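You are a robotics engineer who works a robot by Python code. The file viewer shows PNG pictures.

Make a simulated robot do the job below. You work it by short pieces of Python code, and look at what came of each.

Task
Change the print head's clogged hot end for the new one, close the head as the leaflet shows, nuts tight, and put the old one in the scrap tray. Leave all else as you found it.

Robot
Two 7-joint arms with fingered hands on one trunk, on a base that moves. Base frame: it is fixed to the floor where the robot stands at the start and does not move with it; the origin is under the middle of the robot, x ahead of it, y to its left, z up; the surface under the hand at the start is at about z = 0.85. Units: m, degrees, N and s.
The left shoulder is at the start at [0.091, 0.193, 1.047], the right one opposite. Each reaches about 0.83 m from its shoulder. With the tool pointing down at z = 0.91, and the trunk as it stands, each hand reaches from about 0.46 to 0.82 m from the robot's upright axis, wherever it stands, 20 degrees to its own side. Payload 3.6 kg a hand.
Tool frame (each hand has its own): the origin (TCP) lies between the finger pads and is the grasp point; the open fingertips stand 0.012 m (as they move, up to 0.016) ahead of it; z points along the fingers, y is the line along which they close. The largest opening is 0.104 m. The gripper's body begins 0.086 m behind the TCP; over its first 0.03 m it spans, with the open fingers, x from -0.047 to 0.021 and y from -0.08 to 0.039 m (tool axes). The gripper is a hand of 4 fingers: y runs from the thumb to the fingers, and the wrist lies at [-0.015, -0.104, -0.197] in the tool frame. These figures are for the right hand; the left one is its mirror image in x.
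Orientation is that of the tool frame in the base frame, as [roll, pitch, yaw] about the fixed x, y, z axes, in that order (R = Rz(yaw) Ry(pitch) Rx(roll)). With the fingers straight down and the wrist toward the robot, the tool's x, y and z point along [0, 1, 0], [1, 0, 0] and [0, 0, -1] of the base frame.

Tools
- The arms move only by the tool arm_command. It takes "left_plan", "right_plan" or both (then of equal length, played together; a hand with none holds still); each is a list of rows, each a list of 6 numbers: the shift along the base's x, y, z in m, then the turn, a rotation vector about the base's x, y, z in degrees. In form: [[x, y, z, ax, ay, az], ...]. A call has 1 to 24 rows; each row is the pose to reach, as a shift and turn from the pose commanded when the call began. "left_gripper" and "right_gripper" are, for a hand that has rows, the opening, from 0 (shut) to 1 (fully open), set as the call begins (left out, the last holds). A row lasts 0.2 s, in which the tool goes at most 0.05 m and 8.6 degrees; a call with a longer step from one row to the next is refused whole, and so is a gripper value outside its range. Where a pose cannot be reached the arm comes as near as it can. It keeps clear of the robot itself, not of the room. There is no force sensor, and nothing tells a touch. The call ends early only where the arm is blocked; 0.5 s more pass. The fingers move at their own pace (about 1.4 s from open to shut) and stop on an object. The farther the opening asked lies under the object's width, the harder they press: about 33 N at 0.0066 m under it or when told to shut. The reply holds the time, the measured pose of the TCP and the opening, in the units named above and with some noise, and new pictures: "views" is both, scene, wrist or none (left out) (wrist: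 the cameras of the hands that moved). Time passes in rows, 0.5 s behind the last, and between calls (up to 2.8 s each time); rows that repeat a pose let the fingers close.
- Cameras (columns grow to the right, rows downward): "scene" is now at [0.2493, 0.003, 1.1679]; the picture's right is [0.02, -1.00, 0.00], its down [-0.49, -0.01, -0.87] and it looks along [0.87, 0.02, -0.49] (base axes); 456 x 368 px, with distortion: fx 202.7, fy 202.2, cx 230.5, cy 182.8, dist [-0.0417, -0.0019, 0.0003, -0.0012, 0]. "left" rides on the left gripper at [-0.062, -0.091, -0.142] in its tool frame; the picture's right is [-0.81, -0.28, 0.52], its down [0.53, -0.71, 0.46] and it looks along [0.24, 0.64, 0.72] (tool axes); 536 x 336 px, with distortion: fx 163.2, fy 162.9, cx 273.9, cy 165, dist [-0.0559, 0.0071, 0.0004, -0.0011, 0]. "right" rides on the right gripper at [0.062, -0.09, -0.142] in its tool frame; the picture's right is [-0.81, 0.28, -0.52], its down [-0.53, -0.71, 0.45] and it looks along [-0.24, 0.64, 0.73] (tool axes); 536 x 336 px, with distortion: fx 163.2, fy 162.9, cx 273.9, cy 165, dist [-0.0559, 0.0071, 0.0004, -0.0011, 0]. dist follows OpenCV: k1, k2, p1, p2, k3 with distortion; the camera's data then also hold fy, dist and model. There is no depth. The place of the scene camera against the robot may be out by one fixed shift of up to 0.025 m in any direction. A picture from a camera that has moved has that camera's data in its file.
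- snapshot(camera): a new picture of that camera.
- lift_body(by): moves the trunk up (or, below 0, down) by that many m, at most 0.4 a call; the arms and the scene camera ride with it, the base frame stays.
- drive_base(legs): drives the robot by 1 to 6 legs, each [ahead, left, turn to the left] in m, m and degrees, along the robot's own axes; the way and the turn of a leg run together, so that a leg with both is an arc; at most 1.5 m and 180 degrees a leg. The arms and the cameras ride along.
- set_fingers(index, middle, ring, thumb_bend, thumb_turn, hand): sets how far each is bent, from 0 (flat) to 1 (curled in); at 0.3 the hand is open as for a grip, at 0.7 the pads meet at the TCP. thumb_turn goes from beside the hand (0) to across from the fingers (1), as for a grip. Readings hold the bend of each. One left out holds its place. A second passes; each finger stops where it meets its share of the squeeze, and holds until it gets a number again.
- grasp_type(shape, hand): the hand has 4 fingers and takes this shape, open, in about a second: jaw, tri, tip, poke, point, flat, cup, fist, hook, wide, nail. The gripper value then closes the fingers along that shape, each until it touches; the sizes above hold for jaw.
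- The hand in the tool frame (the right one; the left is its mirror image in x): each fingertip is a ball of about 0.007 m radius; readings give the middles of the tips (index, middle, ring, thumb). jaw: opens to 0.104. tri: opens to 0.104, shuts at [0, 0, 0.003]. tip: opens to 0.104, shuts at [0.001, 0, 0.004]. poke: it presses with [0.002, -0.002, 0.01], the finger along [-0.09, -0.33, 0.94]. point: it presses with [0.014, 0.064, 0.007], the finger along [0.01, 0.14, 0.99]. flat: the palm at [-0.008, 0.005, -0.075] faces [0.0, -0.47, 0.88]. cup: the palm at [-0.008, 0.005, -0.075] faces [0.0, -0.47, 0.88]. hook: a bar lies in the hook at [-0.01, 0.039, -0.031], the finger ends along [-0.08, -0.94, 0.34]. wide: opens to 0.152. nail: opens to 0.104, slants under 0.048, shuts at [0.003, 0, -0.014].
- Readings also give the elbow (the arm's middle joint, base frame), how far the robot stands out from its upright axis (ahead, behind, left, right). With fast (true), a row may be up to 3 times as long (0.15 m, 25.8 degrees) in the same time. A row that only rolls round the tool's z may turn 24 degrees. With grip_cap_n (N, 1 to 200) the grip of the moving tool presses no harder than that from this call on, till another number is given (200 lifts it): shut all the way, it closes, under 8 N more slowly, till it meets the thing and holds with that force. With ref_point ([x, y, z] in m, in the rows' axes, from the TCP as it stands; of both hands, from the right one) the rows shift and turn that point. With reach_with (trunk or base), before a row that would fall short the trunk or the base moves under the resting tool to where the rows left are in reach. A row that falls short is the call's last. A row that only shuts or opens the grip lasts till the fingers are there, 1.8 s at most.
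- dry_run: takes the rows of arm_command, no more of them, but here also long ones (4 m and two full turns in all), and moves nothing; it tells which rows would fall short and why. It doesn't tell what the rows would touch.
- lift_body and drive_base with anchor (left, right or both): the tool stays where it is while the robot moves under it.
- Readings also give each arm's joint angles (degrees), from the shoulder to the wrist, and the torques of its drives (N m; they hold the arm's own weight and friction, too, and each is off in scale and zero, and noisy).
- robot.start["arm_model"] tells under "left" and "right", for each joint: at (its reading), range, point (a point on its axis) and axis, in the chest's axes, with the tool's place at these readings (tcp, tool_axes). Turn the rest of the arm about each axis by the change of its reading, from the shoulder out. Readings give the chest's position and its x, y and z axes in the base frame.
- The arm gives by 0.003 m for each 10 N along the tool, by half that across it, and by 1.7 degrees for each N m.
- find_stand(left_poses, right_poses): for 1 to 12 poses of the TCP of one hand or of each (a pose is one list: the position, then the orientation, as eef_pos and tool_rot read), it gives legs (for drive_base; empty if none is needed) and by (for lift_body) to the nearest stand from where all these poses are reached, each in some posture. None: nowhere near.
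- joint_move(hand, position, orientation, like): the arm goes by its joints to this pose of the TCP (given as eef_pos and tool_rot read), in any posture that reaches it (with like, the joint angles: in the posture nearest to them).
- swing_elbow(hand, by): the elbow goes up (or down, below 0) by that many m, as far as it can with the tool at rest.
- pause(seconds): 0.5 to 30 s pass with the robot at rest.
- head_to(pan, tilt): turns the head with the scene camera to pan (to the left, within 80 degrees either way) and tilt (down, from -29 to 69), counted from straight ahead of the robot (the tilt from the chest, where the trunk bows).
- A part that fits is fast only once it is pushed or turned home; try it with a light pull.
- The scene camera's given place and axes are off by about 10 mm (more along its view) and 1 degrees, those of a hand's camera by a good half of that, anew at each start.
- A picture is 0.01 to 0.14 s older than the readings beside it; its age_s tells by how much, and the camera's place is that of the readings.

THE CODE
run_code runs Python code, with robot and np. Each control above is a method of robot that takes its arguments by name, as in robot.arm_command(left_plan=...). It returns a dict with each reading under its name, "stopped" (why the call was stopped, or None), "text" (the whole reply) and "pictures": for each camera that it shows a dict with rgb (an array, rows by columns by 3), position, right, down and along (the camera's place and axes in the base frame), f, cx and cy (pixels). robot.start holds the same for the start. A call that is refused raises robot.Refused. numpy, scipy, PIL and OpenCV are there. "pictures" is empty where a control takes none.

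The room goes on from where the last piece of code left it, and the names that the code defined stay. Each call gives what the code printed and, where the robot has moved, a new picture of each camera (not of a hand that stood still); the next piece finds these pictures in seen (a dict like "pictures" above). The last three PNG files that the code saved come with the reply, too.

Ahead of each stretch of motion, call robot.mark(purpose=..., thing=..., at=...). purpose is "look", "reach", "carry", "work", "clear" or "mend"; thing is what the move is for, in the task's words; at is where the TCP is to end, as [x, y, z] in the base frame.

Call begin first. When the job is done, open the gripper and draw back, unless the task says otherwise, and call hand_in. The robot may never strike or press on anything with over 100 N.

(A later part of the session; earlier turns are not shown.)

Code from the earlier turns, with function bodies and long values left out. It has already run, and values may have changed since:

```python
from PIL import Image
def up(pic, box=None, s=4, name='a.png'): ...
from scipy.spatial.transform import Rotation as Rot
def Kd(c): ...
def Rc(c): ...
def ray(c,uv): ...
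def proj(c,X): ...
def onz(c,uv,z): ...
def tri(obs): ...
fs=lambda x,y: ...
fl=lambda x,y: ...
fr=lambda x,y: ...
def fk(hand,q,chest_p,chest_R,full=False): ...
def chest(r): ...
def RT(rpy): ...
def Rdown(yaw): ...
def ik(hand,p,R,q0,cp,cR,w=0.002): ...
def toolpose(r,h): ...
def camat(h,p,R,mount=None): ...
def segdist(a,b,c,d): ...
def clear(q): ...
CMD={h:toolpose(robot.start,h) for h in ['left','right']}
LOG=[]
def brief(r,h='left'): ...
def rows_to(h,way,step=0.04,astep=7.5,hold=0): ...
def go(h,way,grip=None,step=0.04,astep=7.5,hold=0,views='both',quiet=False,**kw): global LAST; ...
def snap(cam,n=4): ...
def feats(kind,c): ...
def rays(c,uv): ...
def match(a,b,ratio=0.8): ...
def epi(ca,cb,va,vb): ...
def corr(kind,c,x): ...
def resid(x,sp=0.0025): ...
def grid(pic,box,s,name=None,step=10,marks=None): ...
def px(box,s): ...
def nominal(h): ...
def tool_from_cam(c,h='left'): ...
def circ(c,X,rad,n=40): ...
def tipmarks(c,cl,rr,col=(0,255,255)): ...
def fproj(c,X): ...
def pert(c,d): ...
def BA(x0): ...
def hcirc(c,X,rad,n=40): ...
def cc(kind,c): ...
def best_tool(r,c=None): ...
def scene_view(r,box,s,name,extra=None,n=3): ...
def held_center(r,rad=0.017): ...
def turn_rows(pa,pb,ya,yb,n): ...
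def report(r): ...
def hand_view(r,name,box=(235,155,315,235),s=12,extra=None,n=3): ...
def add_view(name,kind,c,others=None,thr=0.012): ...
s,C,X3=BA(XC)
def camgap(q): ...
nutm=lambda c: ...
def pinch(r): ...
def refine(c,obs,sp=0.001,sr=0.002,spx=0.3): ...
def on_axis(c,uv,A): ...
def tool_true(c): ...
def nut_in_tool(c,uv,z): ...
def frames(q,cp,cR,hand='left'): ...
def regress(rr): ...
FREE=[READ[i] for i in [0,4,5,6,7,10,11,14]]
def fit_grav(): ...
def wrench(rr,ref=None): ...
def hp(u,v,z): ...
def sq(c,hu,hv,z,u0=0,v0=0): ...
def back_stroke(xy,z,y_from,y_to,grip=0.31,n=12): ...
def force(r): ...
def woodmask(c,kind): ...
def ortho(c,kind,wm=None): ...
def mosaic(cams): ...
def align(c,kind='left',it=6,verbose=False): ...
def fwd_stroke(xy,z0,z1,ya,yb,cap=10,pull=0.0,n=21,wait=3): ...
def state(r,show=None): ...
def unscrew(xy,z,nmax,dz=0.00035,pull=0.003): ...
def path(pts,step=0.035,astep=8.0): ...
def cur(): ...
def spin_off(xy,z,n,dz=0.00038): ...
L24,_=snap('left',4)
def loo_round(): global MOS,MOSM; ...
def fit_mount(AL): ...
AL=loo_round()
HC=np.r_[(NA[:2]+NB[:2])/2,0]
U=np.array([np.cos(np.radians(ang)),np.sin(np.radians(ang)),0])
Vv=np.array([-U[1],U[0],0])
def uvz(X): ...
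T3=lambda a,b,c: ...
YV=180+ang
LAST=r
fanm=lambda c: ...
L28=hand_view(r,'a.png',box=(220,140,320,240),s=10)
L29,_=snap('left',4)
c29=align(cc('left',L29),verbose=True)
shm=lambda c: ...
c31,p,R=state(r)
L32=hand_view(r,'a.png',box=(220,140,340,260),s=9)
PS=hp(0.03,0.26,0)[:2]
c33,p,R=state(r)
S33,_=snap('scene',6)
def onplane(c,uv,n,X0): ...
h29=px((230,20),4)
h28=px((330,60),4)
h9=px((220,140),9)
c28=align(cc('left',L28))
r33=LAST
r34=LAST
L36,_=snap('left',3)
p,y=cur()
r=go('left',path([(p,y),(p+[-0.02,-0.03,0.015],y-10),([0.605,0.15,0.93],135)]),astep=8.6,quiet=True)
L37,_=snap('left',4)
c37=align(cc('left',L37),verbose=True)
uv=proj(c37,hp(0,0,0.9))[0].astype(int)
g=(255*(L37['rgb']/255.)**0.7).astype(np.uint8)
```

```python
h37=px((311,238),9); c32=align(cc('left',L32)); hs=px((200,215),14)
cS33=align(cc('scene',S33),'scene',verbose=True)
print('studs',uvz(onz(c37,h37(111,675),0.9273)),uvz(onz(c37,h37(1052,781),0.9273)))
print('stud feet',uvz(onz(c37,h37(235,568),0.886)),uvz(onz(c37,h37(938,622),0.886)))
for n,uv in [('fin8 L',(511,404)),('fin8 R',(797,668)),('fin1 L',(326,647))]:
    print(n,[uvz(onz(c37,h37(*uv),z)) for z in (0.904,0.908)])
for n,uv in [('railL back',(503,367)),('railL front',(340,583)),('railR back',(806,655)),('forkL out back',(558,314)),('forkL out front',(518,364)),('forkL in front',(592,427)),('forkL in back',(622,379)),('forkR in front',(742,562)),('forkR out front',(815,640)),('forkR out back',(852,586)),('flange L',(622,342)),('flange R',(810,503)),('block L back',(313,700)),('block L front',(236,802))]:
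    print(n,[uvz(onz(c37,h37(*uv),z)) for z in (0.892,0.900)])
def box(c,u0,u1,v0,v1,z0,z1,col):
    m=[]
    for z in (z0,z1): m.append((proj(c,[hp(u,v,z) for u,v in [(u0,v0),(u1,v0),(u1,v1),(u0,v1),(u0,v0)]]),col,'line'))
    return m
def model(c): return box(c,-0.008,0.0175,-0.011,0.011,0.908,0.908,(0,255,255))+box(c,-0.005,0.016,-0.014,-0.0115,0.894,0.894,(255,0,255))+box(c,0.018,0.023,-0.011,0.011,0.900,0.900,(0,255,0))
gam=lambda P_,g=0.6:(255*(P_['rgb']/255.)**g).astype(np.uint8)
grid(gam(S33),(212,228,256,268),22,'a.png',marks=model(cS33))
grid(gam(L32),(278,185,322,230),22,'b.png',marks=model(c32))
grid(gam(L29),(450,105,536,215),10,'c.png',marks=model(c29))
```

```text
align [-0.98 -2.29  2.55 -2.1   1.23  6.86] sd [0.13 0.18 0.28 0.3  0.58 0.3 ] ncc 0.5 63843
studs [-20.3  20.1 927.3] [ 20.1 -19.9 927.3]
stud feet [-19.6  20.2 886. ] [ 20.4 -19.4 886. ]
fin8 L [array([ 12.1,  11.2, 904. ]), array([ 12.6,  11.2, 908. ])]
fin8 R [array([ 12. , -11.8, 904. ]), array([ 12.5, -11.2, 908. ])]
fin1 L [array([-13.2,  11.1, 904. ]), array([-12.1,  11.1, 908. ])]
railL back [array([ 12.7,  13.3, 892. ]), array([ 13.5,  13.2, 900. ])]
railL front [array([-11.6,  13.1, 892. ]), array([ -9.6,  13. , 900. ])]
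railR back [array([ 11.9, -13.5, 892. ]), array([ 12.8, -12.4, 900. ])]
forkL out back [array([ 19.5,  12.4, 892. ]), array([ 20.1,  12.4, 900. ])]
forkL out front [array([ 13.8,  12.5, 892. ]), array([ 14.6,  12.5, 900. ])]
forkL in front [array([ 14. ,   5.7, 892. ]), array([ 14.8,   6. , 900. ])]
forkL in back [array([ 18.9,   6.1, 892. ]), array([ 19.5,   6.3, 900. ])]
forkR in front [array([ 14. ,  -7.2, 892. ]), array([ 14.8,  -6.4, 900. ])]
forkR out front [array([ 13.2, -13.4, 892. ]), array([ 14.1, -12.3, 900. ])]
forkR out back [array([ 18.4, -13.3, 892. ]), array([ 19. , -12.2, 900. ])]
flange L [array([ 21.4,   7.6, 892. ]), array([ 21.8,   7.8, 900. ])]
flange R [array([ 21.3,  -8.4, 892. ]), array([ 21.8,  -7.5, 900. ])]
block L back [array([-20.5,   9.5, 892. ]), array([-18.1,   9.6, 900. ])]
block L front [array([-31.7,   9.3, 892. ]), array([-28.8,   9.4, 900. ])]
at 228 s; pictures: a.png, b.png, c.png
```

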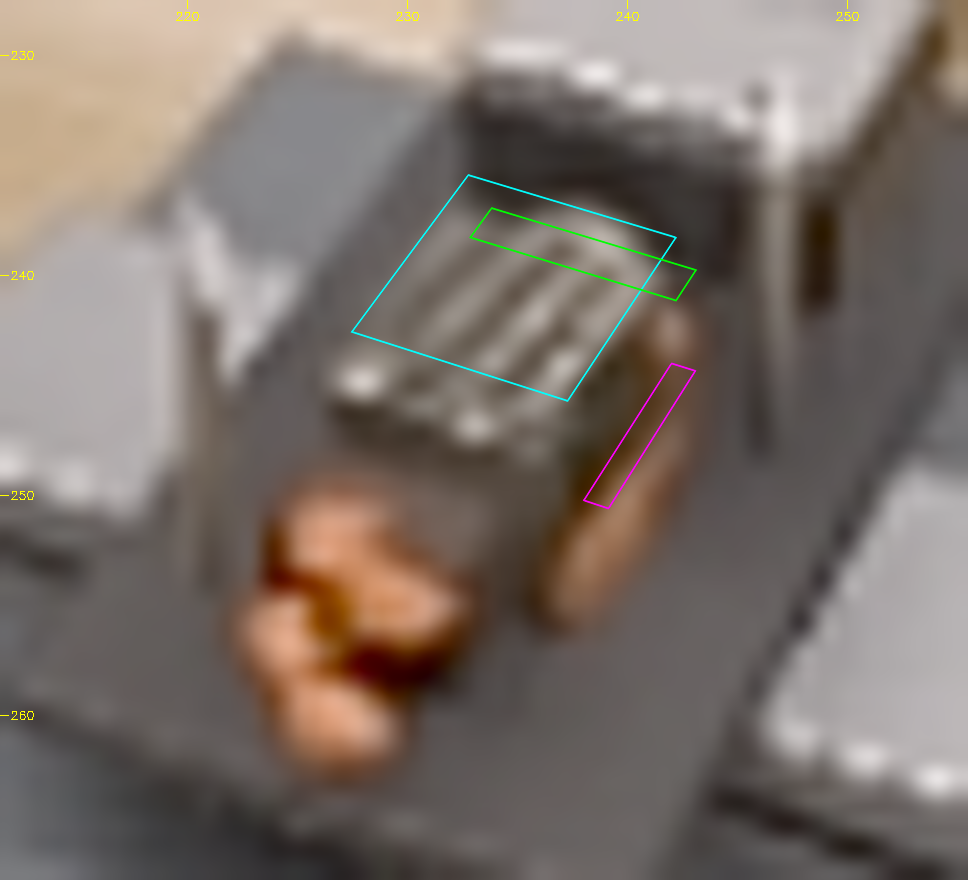

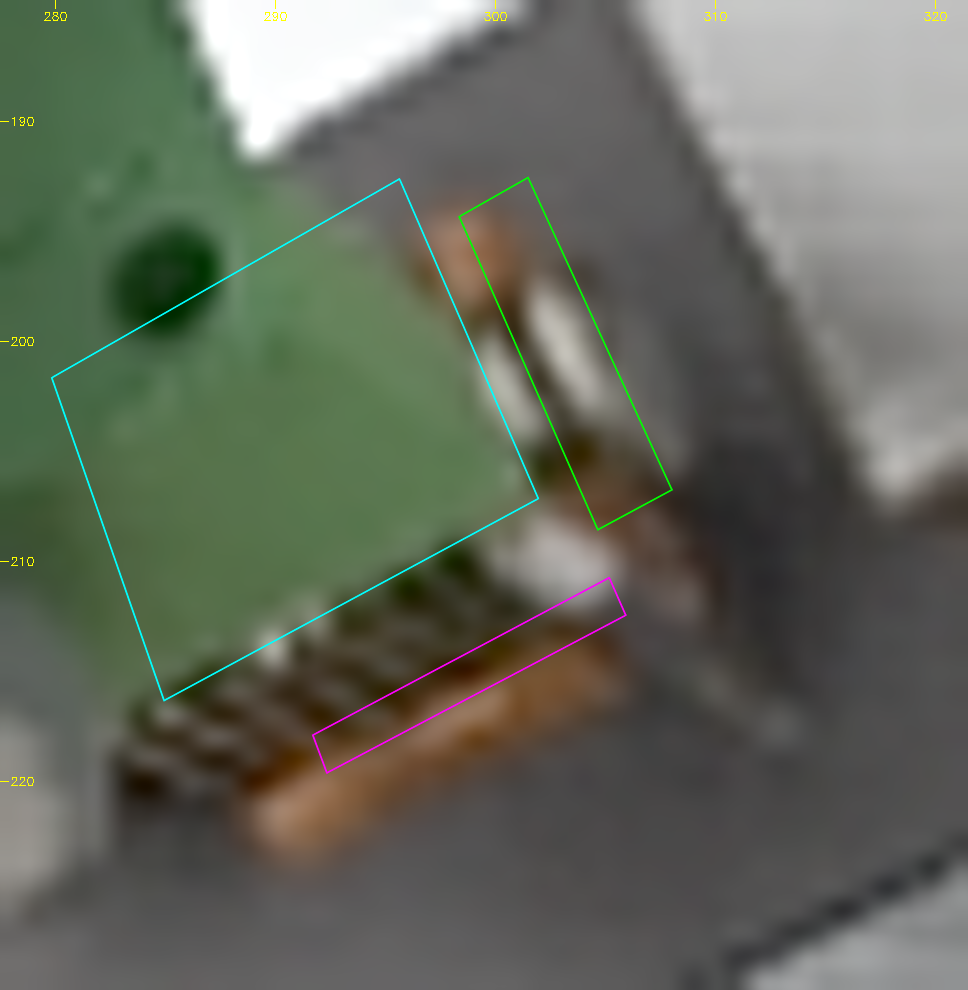

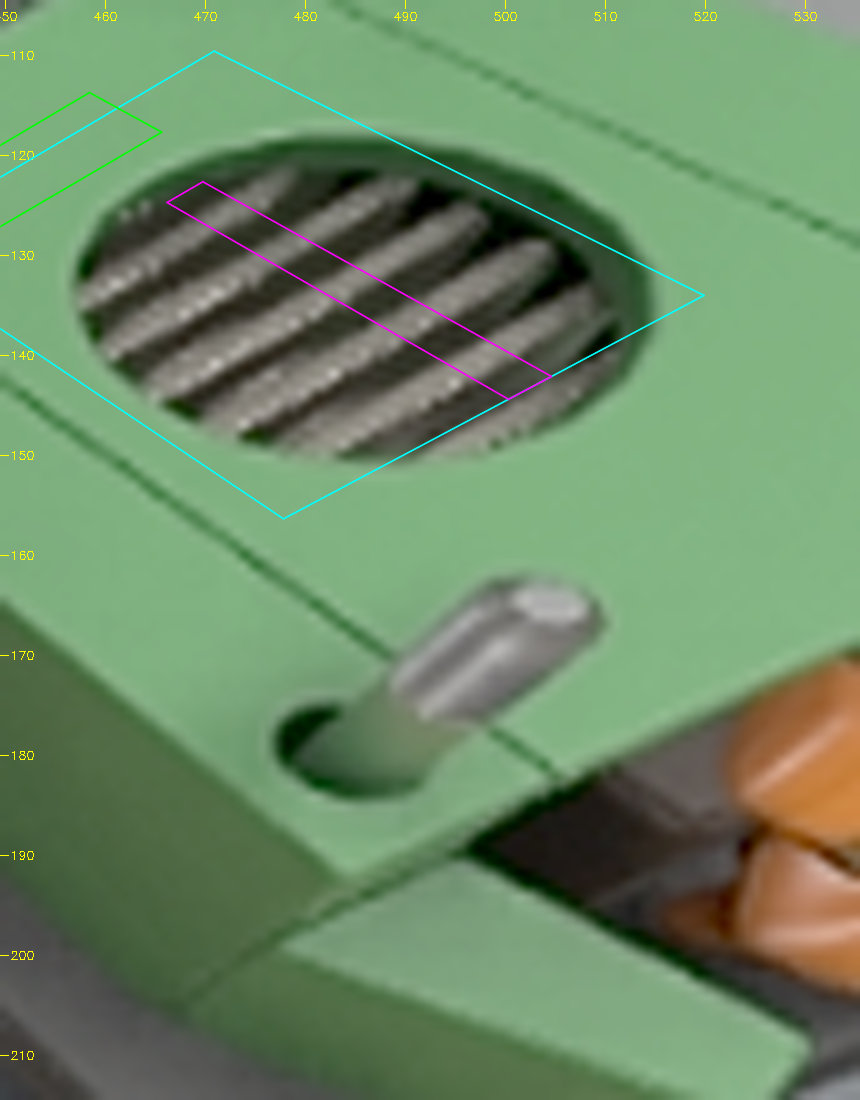

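```python
r=robot.grasp_type(shape='tip',hand='left'); LAST=r; brief(r)
S38,_=snap('scene',6); r38=r
grid(gam(S38),(150,170,220,240),14,'a.png')
tipscenes=[(pic,rr) for k,pic,rr in LOG if k=='scene' and rr['left_shape']=='tip']
for i,(pic,rr) in enumerate(tipscenes): print(i,rr['left_eef_pos'],rr['left_tool_rot'][2],rr['left_grip_width'],rr['left_bend'][1:3])
```

```text
t 229.1 stopped None left [0.6061, 0.1495, 0.9306] [-179.9, 0.2, 135.1] w 0.0983 bend [0.31, 0.92, 0.95, 0.3, 0.97]
  q [148.2, 28.5, -112.6, 94.3, 74.9, -89.3, 108.6] tau [17.19, -1.58, 6.53, -2.22, -0.5, -0.16, 0.1]
  tips [[0.0002, 0.0581, 0.0032], [0.0096, -0.0038, -0.0449], [0.0253, -0.0067, -0.055], [-0.0002, -0.0586, 0.0018]] chest [0.0693, -0.0002, 1.0801] base [0.0034, 0.0, 0.1]
0 [0.5408, 0.0635, 0.9347] 0.0 0.0321 [0.93, 0.95]
1 [0.5404, 0.0619, 0.9346] 0.0 0.0186 [0.93, 0.95]
2 [0.5412, 0.0614, 0.9331] 59.6 0.0151 [1.0, 1.0]
3 [0.541, 0.065, 0.9333] 59.9 0.0301 [0.94, 0.95]
4 [0.5424, 0.065, 0.9341] 60.1 0.0156 [0.98, 1.0]
5 [0.5361, 0.0663, 0.9336] 179.7 0.0127 [1.0, 1.0]
6 [0.5407, 0.0647, 0.9356] -0.1 0.0329 [0.93, 0.95]
7 [0.541, 0.0636, 0.9353] 0.1 0.0166 [0.98, 1.0]
8 [0.5411, 0.0644, 0.936] -179.9 0.016 [1.0, 1.0]
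9 [0.541, 0.0639, 0.9371] -179.9 0.0159 [1.0, 1.0]
10 [0.5409, 0.0645, 0.9369] 0.0 0.0327 [0.93, 0.95]
11 [0.5419, 0.0645, 0.9375] -180.0 0.0142 [1.0, 1.0]
12 [0.541, 0.0649, 0.9366] 0.2 0.0312 [0.93, 0.95]
13 [0.5413, 0.0636, 0.9386] -179.8 0.0125 [1.0, 1.0]
14 [0.5411, 0.0643, 0.9364] -0.4 0.0324 [0.93, 0.95]
15 [0.5404, 0.0633, 0.9392] 179.9 0.0132 [1.0, 1.0]
16 [0.5419, 0.0645, 0.937] -0.1 0.0329 [0.93, 0.95]
17 [0.5408, 0.0635, 0.9386] -179.7 0.0139 [1.0, 1.0]
18 [0.542, 0.0644, 0.9378] 0.0 0.0304 [0.93, 0.95]
19 [0.5412, 0.064, 0.939] -179.7 0.0103 [1.0, 1.0]
20 [0.5415, 0.0629, 0.9363] -0.3 0.0324 [0.93, 0.95]
21 [0.5405, 0.0642, 0.9404] -179.9 0.0143 [1.0, 1.0]
22 [0.5643, 0.1711, 0.8723] 98.0 0.0148 [1.0, 1.0]
23 [0.5649, 0.1721, 0.8622] 98.0 0.0148 [1.0, 1.0]
24 [0.5644, 0.1716, 0.8844] 98.1 0.0314 [0.93, 0.95]
25 [0.5639, 0.0125, 0.9339] 84.8 0.0317 [0.93, 0.95]
26 [0.565, 0.0127, 0.9336] -179.9 0.0136 [1.0, 1.0]
27 [0.5642, 0.0115, 0.9354] -0.1 0.0312 [0.93, 0.95]
28 [0.5645, 0.0124, 0.9355] -179.9 0.0145 [1.0, 1.0]
29 [0.5657, 0.0121, 0.9356] 0.1 0.0315 [0.93, 0.95]
30 [0.564, 0.0128, 0.9359] -179.7 0.0159 [1.0, 1.0]
31 [0.5654, 0.0128, 0.9365] -0.1 0.0323 [0.93, 0.95]
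32 [0.5644, 0.0132, 0.9367] -179.9 0.0142 [1.0, 1.0]
33 [0.5653, 0.0121, 0.9362] -0.3 0.0344 [0.93, 0.95]
34 [0.5625, 0.0137, 0.9372] -180.0 0.0124 [1.0, 1.0]
35 [0.5645, 0.0133, 0.9379] -0.1 0.0342 [0.93, 0.95]
36 [0.5645, 0.0128, 0.9366] -180.0 0.015 [1.0, 1.0]
37 [0.565, 0.0116, 0.937] -0.1 0.0329 [0.93, 0.95]
38 [0.5648, 0.0107, 0.939] 179.9 0.0161 [1.0, 1.0]
39 [0.565, 0.0138, 0.9373] 0.0 0.0322 [0.93, 0.95]
40 [0.5648, 0.0138, 0.939] -179.6 0.0142 [1.0, 1.0]
41 [0.5645, 0.013, 0.9384] -0.4 0.032 [0.93, 0.95]
42 [0.5653, 0.0128, 0.9418] 179.9 0.0139 [1.0, 1.0]
43 [0.5822, 0.2194, 0.8632] 98.1 0.0119 [1.0, 1.0]
44 [0.5783, 0.2061, 0.9054] 95.2 0.0313 [0.93, 0.95]
at 229 s; pictures: scene, left, a.png
```

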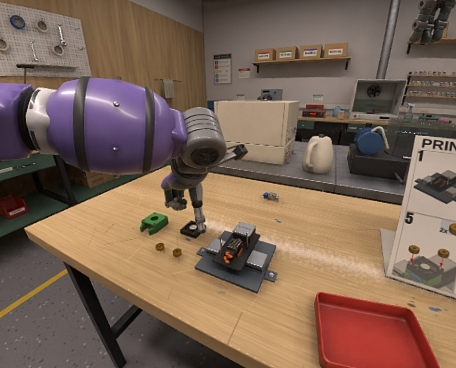

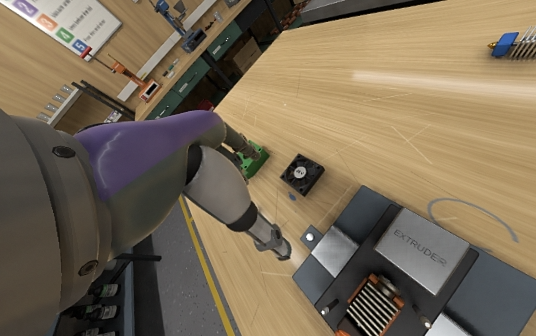

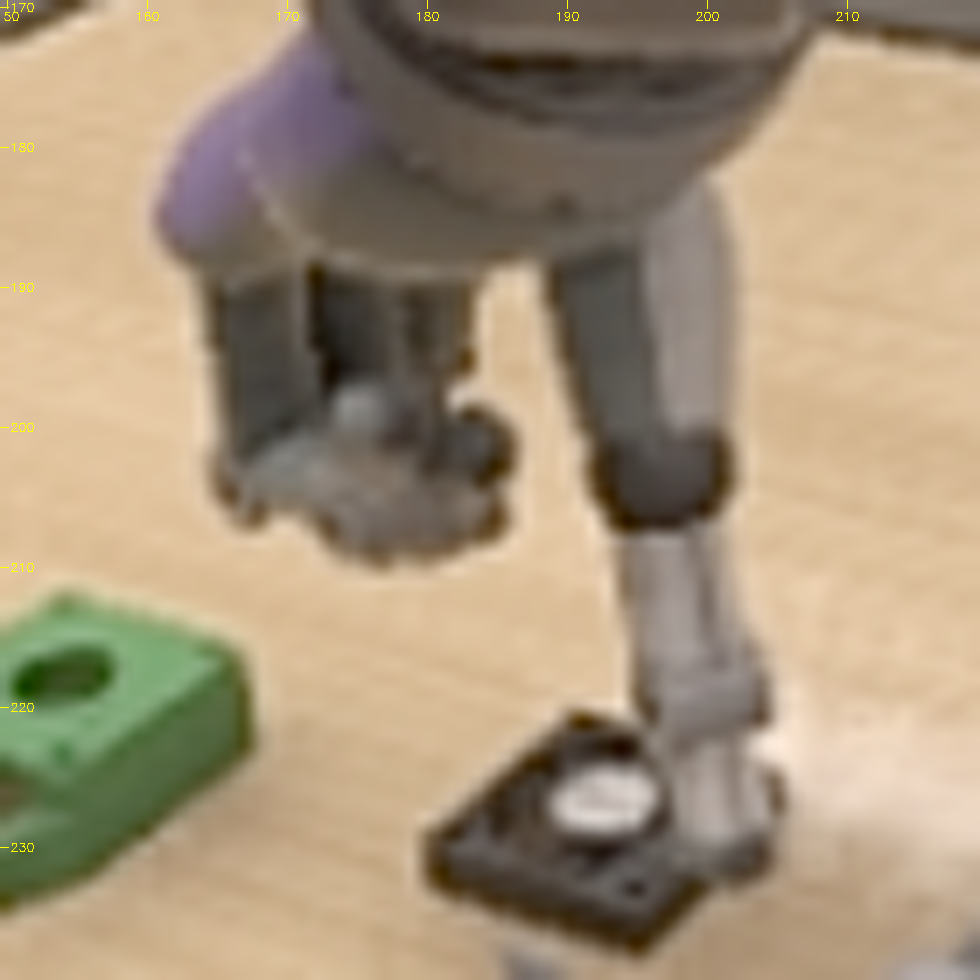

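```python
ims=[]
for i in [0,1,2,3,8,22,24,25]:
    pic,rr=tipscenes[i]; c=cc('scene',pic); p,R=toolpose(rr,'left'); uv=proj(c,p)[0].astype(int)
    m=[(proj(c,[p+R@np.array([0.02,0.02,z]) for z in (-0.0203,0.02)]),(255,0,0),'line'),(circ(c,p+R@np.array([0.02,0.02,-0.0203]),0.002),(255,0,0),'line')]
    m+=[(circ(c,p+R@np.array(t),0.007),(0,255,255),'line') for t in rr['left_fingertips']]
    ims.append(grid(gam(pic),(uv[0]-22,uv[1]-42,uv[0]+22,uv[1]+14),9,marks=m))
Image.fromarray(np.vstack([np.hstack(ims[:4]),np.hstack(ims[4:])])).save('a.png')
```

```text
at 229 s; pictures: a.png
```

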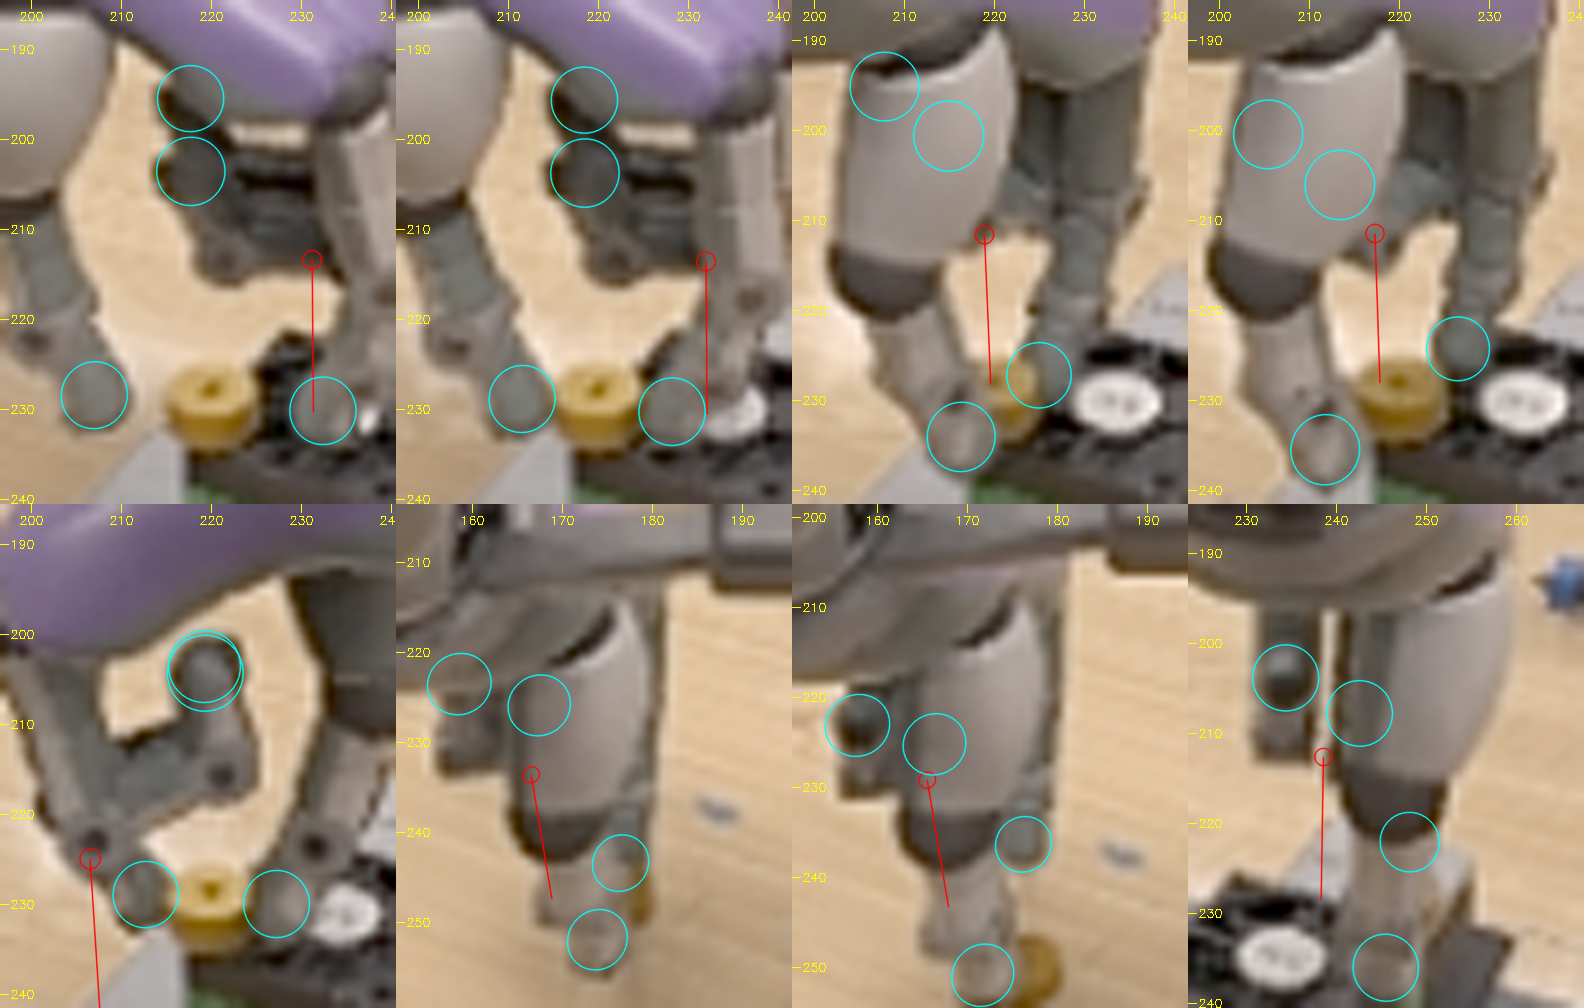

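```python
cS3=C['S3']
k3=lambda x,y:(x/3-1/3,y/3-1/3)
tr={'farL':[(AL['L1'],k3(1134,292)),(AL['L2'],k3(929,345)),(C['S0'],(298,254))],'nearL':[(AL['L1'],k3(1330,322)),(AL['L2'],k3(1064,290)),(C['S0'],(301,312))],
'farR':[(AL['L1'],k3(1216,155)),(AL['L2'],k3(905,243)),(C['S0'],(386,261))],'nearR':[(AL['L1'],k3(1410,143)),(AL['L2'],k3(1020,189)),(C['S0'],(422,325))]}
TR={k:tri(v) for k,v in tr.items()}; print(TR); TC=np.mean([v[0] for v in TR.values()],0); print(TC)
a=grid(L29,(275,40,315,75),16); b=grid(L37,(480,22,536,64),13); c_=grid(L24,(340,0,390,35),16)
Image.fromarray(a).save('a.png'); Image.fromarray(b).save('b.png'); Image.fromarray(c_).save('c.png')
def dry(h,way):
    p0,R0_=CMD[h]
    return robot.dry_run(**{h+'_plan':[[float(x) for x in np.r_[np.array(p)-p0,np.degrees(Rot.from_matrix(R@R0_.T).as_rotvec())]] for p,R in way]})['text']
print(dry('left',[(hp(0,0,0.95),Rdown(160)),([0.50,-0.07,0.95],Rdown(110)),([0.45,-0.16,0.90],Rdown(70)),([0.45,-0.16,0.875],Rdown(70))]))
cp,cR=chest(LAST); q=np.array(LAST['left_joint angles'])
for p,y in [(hp(0,0,0.95),160),([0.50,-0.07,0.95],110),([0.45,-0.16,0.90],70),([0.45,-0.16,0.875],70)]:
    q,e1,e2=ik('left',np.array(p),Rdown(y),q,cp,cR); J=fk('left',q,cp,cR,True)[2]; print(q.round(0),round(e1,4),J[3].round(2),J[5].round(2))
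```

```text
{'farL': (array([ 0.4655, -0.1098,  0.883 ]), [0.0057, 0.0026, 0.0035]), 'nearL': (array([ 0.3674, -0.0878,  0.8844]), [0.0009, 0.0043, 0.0034]), 'farR': (array([ 0.4468, -0.2534,  0.88  ]), [0.0008, 0.0004, 0.0004]), 'nearR': (array([ 0.3446, -0.2374,  0.8783]), [0.001, 0.0014, 0.0009])}
[ 0.4061 -0.1721  0.8814]
every row is in reach
left fingertips at the last pose, as now bent (base frame): [[0.506, -0.18, 0.873], [0.45, -0.15, 0.92], [0.453, -0.134, 0.93], [0.396, -0.14, 0.873]]
[ 148.    7. -108.   82.   92. -107.  137.] 0.0 [0.38 0.2  1.19] [ 0.5  -0.06  1.15]
[ 151.    5. -102.  101.   80.  -91.  114.] 0.0 [0.37 0.19 1.2 ] [ 0.4  -0.09  1.15]
[ 145.    1. -103.  106.   68.  -71.   93.] 0.0 [0.38 0.17 1.17] [ 0.36 -0.11  1.1 ]
[ 143.    0. -105.  106.   65.  -70.   95.] 0.0 [0.38 0.16 1.16] [ 0.36 -0.11  1.07]
at 229 s; pictures: scene, a.png, b.png, c.png
```

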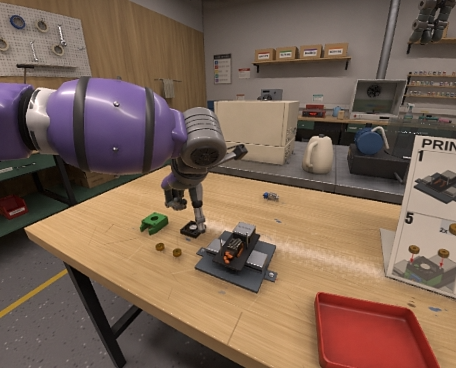

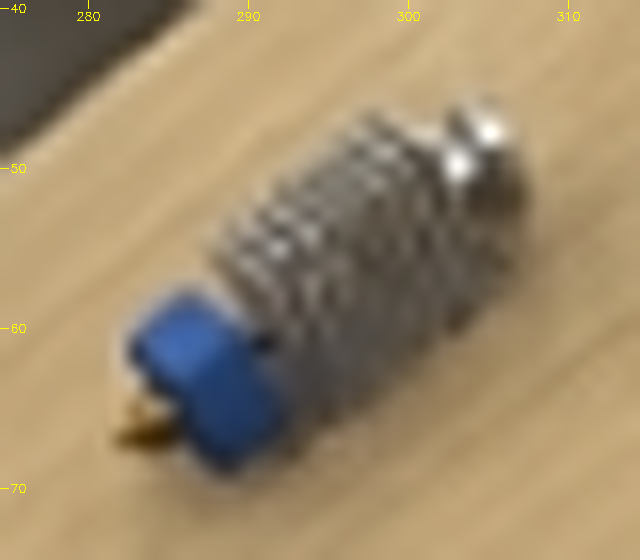

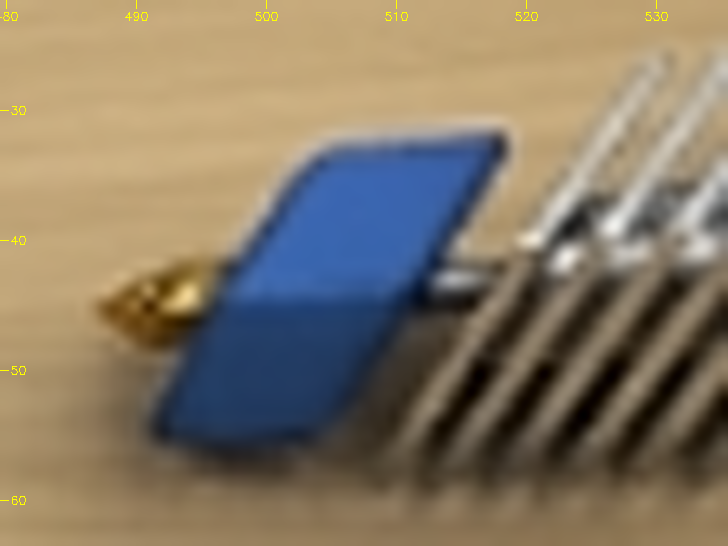

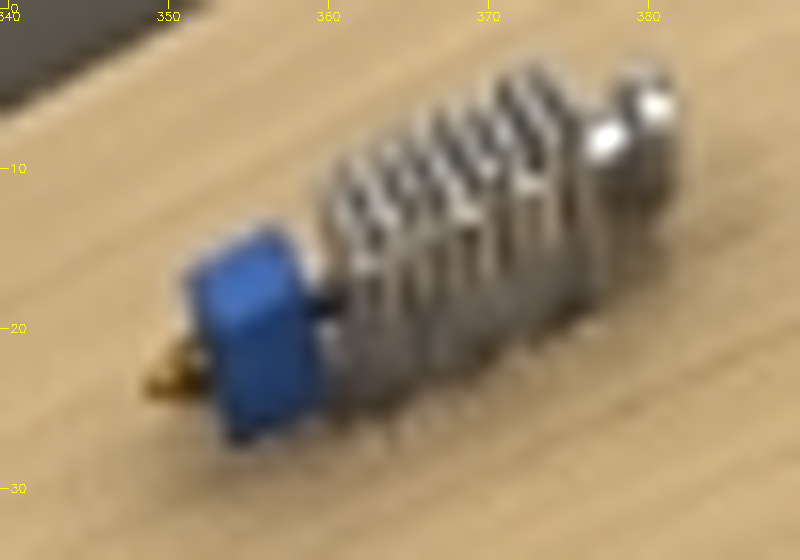

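```python
for yy in [80,110,140,160]:
    q=np.array(LAST['left_joint angles'])
    for p,y in [(hp(0,0,0.95),160),([0.48,-0.07,0.95],(160+yy)/2),([0.412,-0.155,0.91],yy),([0.412,-0.155,0.875],yy)]:
        q,e1,e2=ik('left',np.array(p),Rdown(y),q,cp,cR); J=fk('left',q,cp,cR,True)[2]
    print(yy,q.round(0),round(e1,4),J[3].round(2),J[5].round(2),dry('left',[(hp(0,0,0.95),Rdown(160)),([0.412,-0.155,0.91],Rdown(yy)),([0.412,-0.155,0.875],Rdown(yy))]).split('\n')[0])
OFF160=np.array([0.0014,-0.001,0.0003])   # true minus commanded, seen at this yaw
GH=hp(0.002,0.0008,0.9075)-OFF160
robot.mark(purpose="reach", thing="old hot end", at=[float(x) for x in GH])
p,y=cur()
r=go('left',path([(p,y),([0.585,0.10,0.953],148),(GH+[0.002,0.004,0.046],YV-1),(GH+[0,0,0.033],YV)]),grip=0.35,astep=8.6,quiet=True); FREE.append(r)
c39,p,R=state(r); print(uvz(p))
def hem(c,du=0): return box(c,-0.013+du,0.013+du,-0.011,0.011,0.908,0.908,(255,255,0))
L39=hand_view(r,'a.png',extra=hem,box=(240,160,330,240),s=12)
```

```text
80 [ 144.   -4. -104.  111.   67.  -79.  111.] 0.0 [0.38 0.14 1.17] [ 0.31 -0.12  1.07] every row is in reach
110 [ 145.  -14. -104.  100.   79.  -93.  132.] 0.0 [0.37 0.09 1.17] [ 0.31 -0.18  1.07] every row is in reach
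140 [ 144.  -22. -104.   84.   93. -104.  150.] 0.0 [0.35 0.05 1.15] [ 0.33 -0.23  1.07] every row is in reach
160 [ 135.  -23.  -99.   74.   93. -115.  163.] 0.0026 [0.36 0.04 1.12] [ 0.36 -0.24  1.07] left hand would fall short: row 2, 3 (row 2: the arm would meet the robot's body; short by 0.019 m and 0.0 degrees; no clear posture reaches the last pose from here; it does with the base -0.071 m ahead and -0.071 to the left; it does with the tool turned by [-14.0, 5.0, 0.0] degrees about the base axes; with reach_with the robot looks for a place from which the rows are in reach)
tool [0.5528 0.0365 0.94  ] cmd [0.5531 0.0382 0.9402] mid(tool) [ 0.0002 -0.0042  0.0034] mid [0.5512 0.0326 0.9366] span 0.0492
   F base [-0.1 -0.1  0.1] F tool [ 0.  -0.1 -0.1] Mz 0.07
   true [0.5531 0.0365 0.9404] lag [ 0.0459 -1.7293  0.1629] tips [0.0004, 0.0204, 0.0032] [-0.0001, -0.0288, 0.0036] w 0.0385
[  1.   -0.4 940.4]
at 231 s; pictures: scene, left, a.png
```

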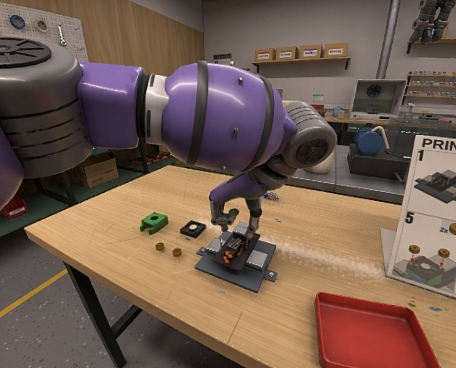

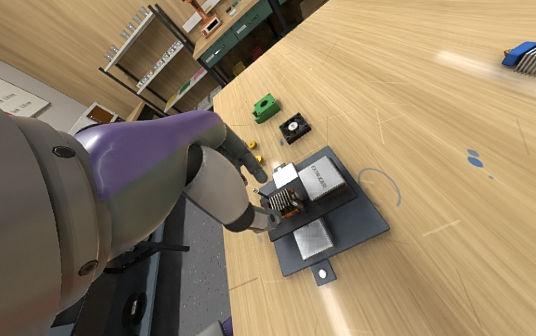

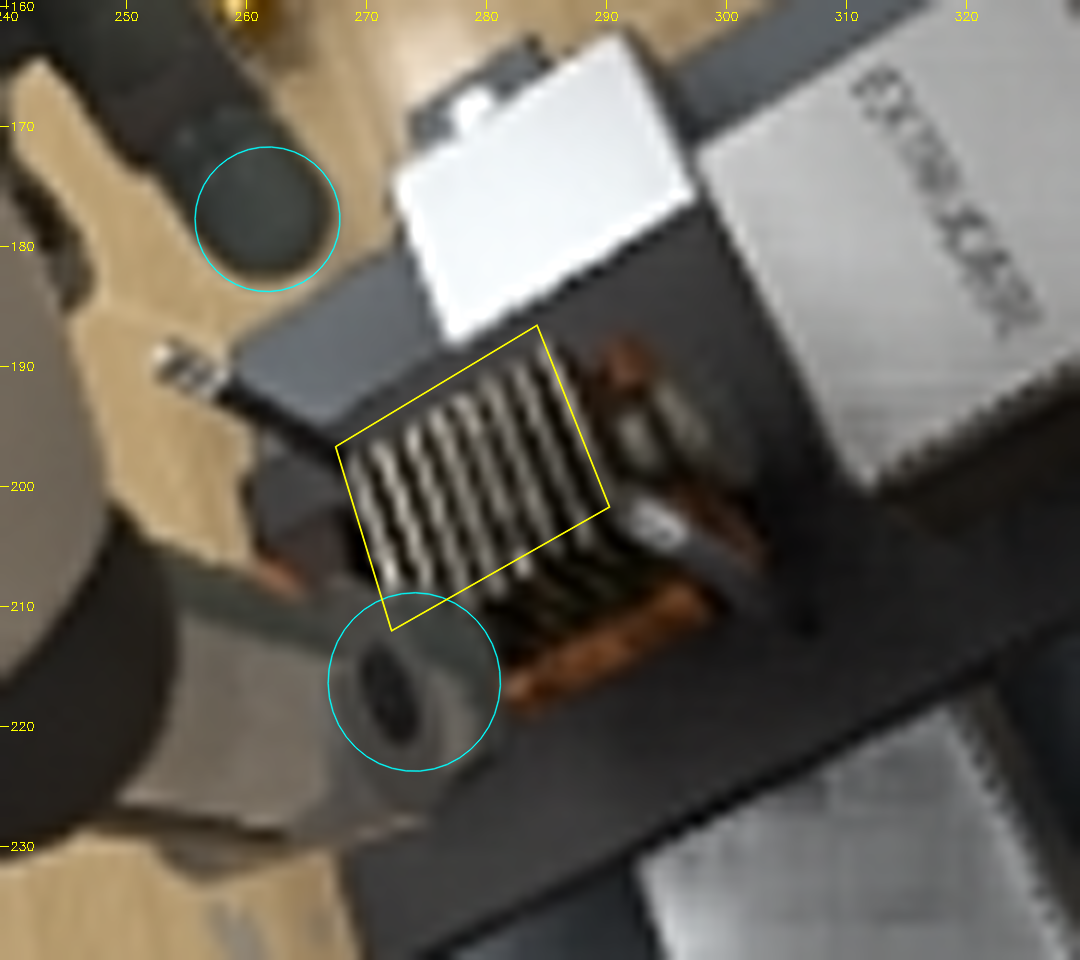

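```python
c39=align(cc('left',L39)); h39=px((240,160),12)
for n,a,b in [('fin8 L',(511,404),(541,347)),('fin1 L',(326,647),(356,455)),('fork L top',(572,370),(622,362)),('rail R back',(806,655),(695,592)),('stud A',(111,675),(166,357)),('stud B',(1052,781),(632,512))]:
    X,e=tri([(c37,h37(*a)),(c39,h39(*b))]); print(n,uvz(X),e)
GH=hp(0.002,0.0012,0.9072)-np.array([0.0003,-0.0015,0.0])
r=go('left',[(GH+[0,0,0.018],Rdown(YV)),(GH+[0,0,0.008],Rdown(YV)),(GH+[0,0,0.003],Rdown(YV)),(GH,Rdown(YV))],grip=0.39,quiet=True)
c40,p,R=state(r); print(uvz(p),r['left_fingertips'])
L40=hand_view(r,'a.png',extra=hem,box=(230,155,320,235),s=12)
S=scene_view(r,(200,210,270,275),14,'b.png',extra=hem)
```

```text
fin8 L [ 12.   11.1 906.1] [0.0003, 0.0003]
fin1 L [-12.3  11.2 906.3] [0.0003, 0.0003]
fork L top [ 17.    9.3 898.2] [0.0001, 0.0001]
rail R back [ 12.  -13.7 890. ] [0.0003, 0.0003]
stud A [-20.1  20.1 927. ] [0.0003, 0.0003]
stud B [ 20.1 -20.2 925.9] [0.0001, 0.0001]
tool [0.5552 0.0383 0.9053] cmd [0.5543 0.0391 0.9072] mid(tool) [-0.0001 -0.0006  0.003 ] mid [0.555  0.0377 0.9022] span 0.0557
   F base [-0.3  0.1  0.5] F tool [ 0.3 -0.  -0.5] Mz -0.03
   true [0.5551 0.0377 0.9056] lag [ 0.8207 -1.4339 -1.6267] tips [-0.0001, 0.0273, 0.0035] [0.0, -0.0284, 0.0026] w 0.0394
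[  2.5   1.4 905.6] [[-0.0001, 0.0273, 0.0035], [0.0081, -0.004, -0.0472], [0.025, -0.0065, -0.0556], [0.0, -0.0284, 0.0026]]
at 232 s; pictures: scene, left, a.png, b.png
```

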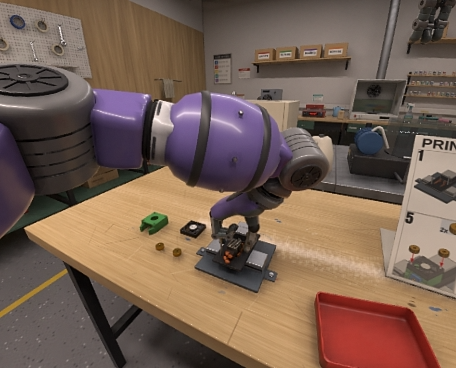

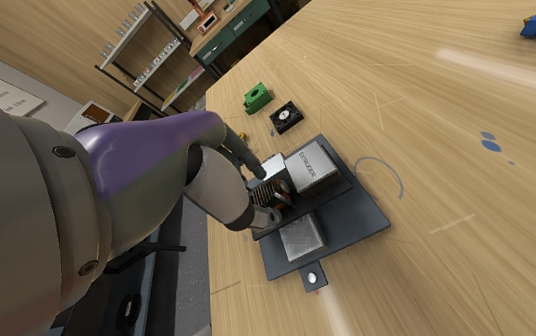

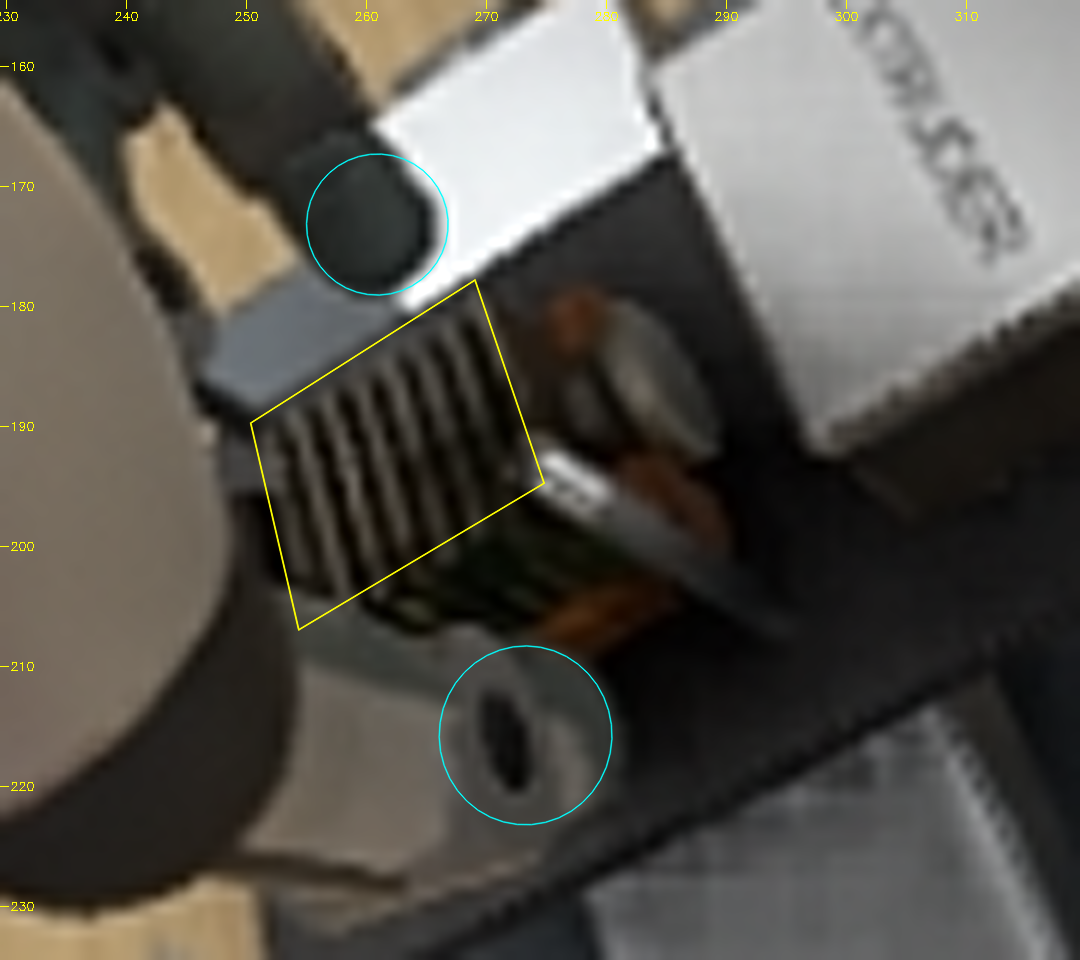

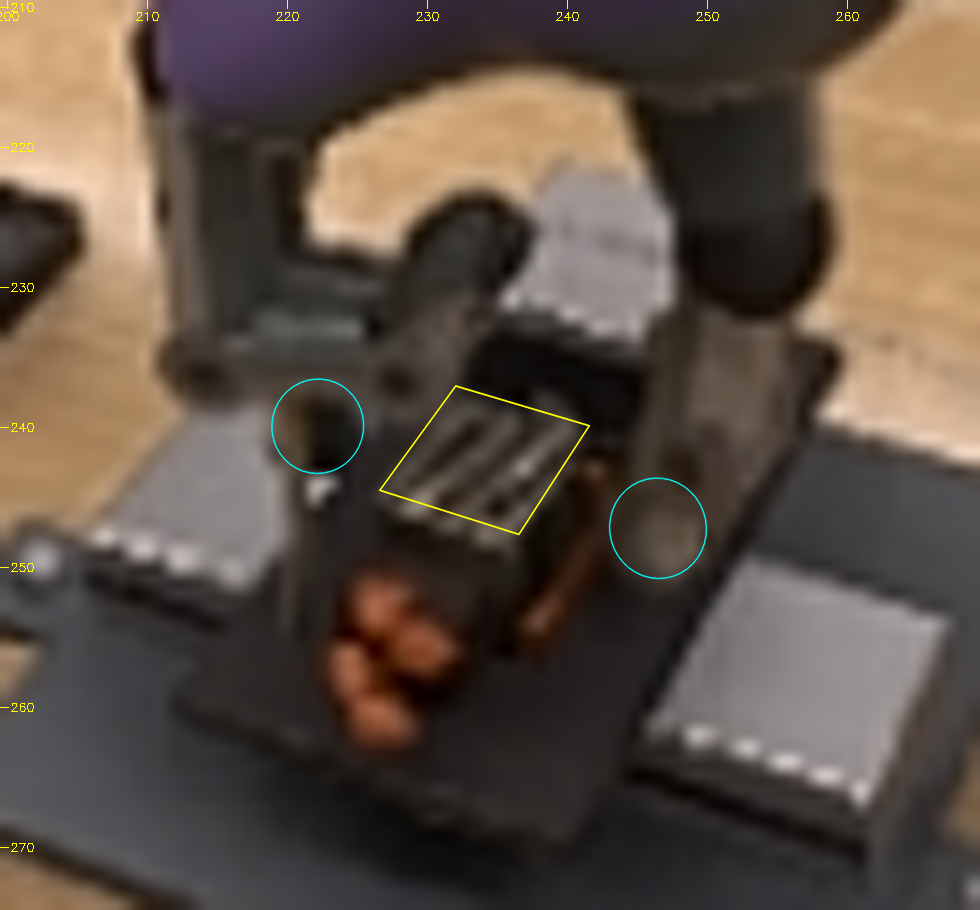

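```python
FREE.append(r); TH,res=fit_grav()
robot.mark(purpose="work", thing="old hot end", at=[float(GH[0]),float(GH[1]),0.95])
r=go('left',[(GH+[0,0,-0.0005],Rdown(YV))],grip=0.0,hold=4,grip_cap_n=20,quiet=True); c41,p,R=state(r); print(uvz(p),r['left_fingertips']); L41=r['pictures']['left']; rH0=r
r=go('left',[(GH+[0,0,0.006],Rdown(YV),0.002),(GH+[0,0,0.016],Rdown(YV),0.004)],quiet=True); c42,p,R=state(r); print(uvz(p),r['left_fingertips'])
L42=hand_view(r,'a.png',extra=hem,box=(230,155,320,235),s=12)
S=scene_view(r,(200,210,270,275),14,'b.png',extra=hem)
grid(gam(L41),(230,155,320,235),12,'c.png')
```

```text
tool [0.5551 0.0384 0.9053] cmd [0.5543 0.0391 0.9067] mid(tool) [-0.0007 -0.0012  0.0032] mid [0.5554 0.037  0.9021] span 0.0314
   F base [-2.7 -0.   0.2] F tool [ 2.5 -1.  -0.2] Mz 0.04
   true [0.5549 0.0375 0.9058] lag [ 0.5888 -1.5861 -0.9369] tips [-0.002, 0.0144, 0.0039] [0.0006, -0.0169, 0.0026] w 0.0149
[  2.3   1.2 905.8] [[-0.002, 0.0144, 0.0039], [0.0077, -0.0037, -0.0567], [0.0252, -0.0063, -0.066], [0.0006, -0.0169, 0.0026]]
tool [0.5551 0.0387 0.9224] cmd [0.5543 0.0391 0.9232] mid(tool) [-0.0019 -0.0007  0.0032] mid [0.5567 0.0374 0.9192] span 0.0302
   F base [ 0.8 -0.  -1.8] F tool [-0.8  0.2  1.8] Mz 0.01
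   true [0.5554 0.038  0.9223] lag [ 1.1108 -1.0742 -0.9209] tips [-0.002, 0.0144, 0.0039] [-0.0018, -0.0158, 0.0025] w 0.0149
[  2.6   1.9 922.3] [[-0.002, 0.0144, 0.0039], [0.0084, -0.002, -0.0577], [0.0248, -0.0034, -0.0657], [-0.0018, -0.0158, 0.0025]]
at 236 s; pictures: scene, left, a.png, b.png, c.png
```

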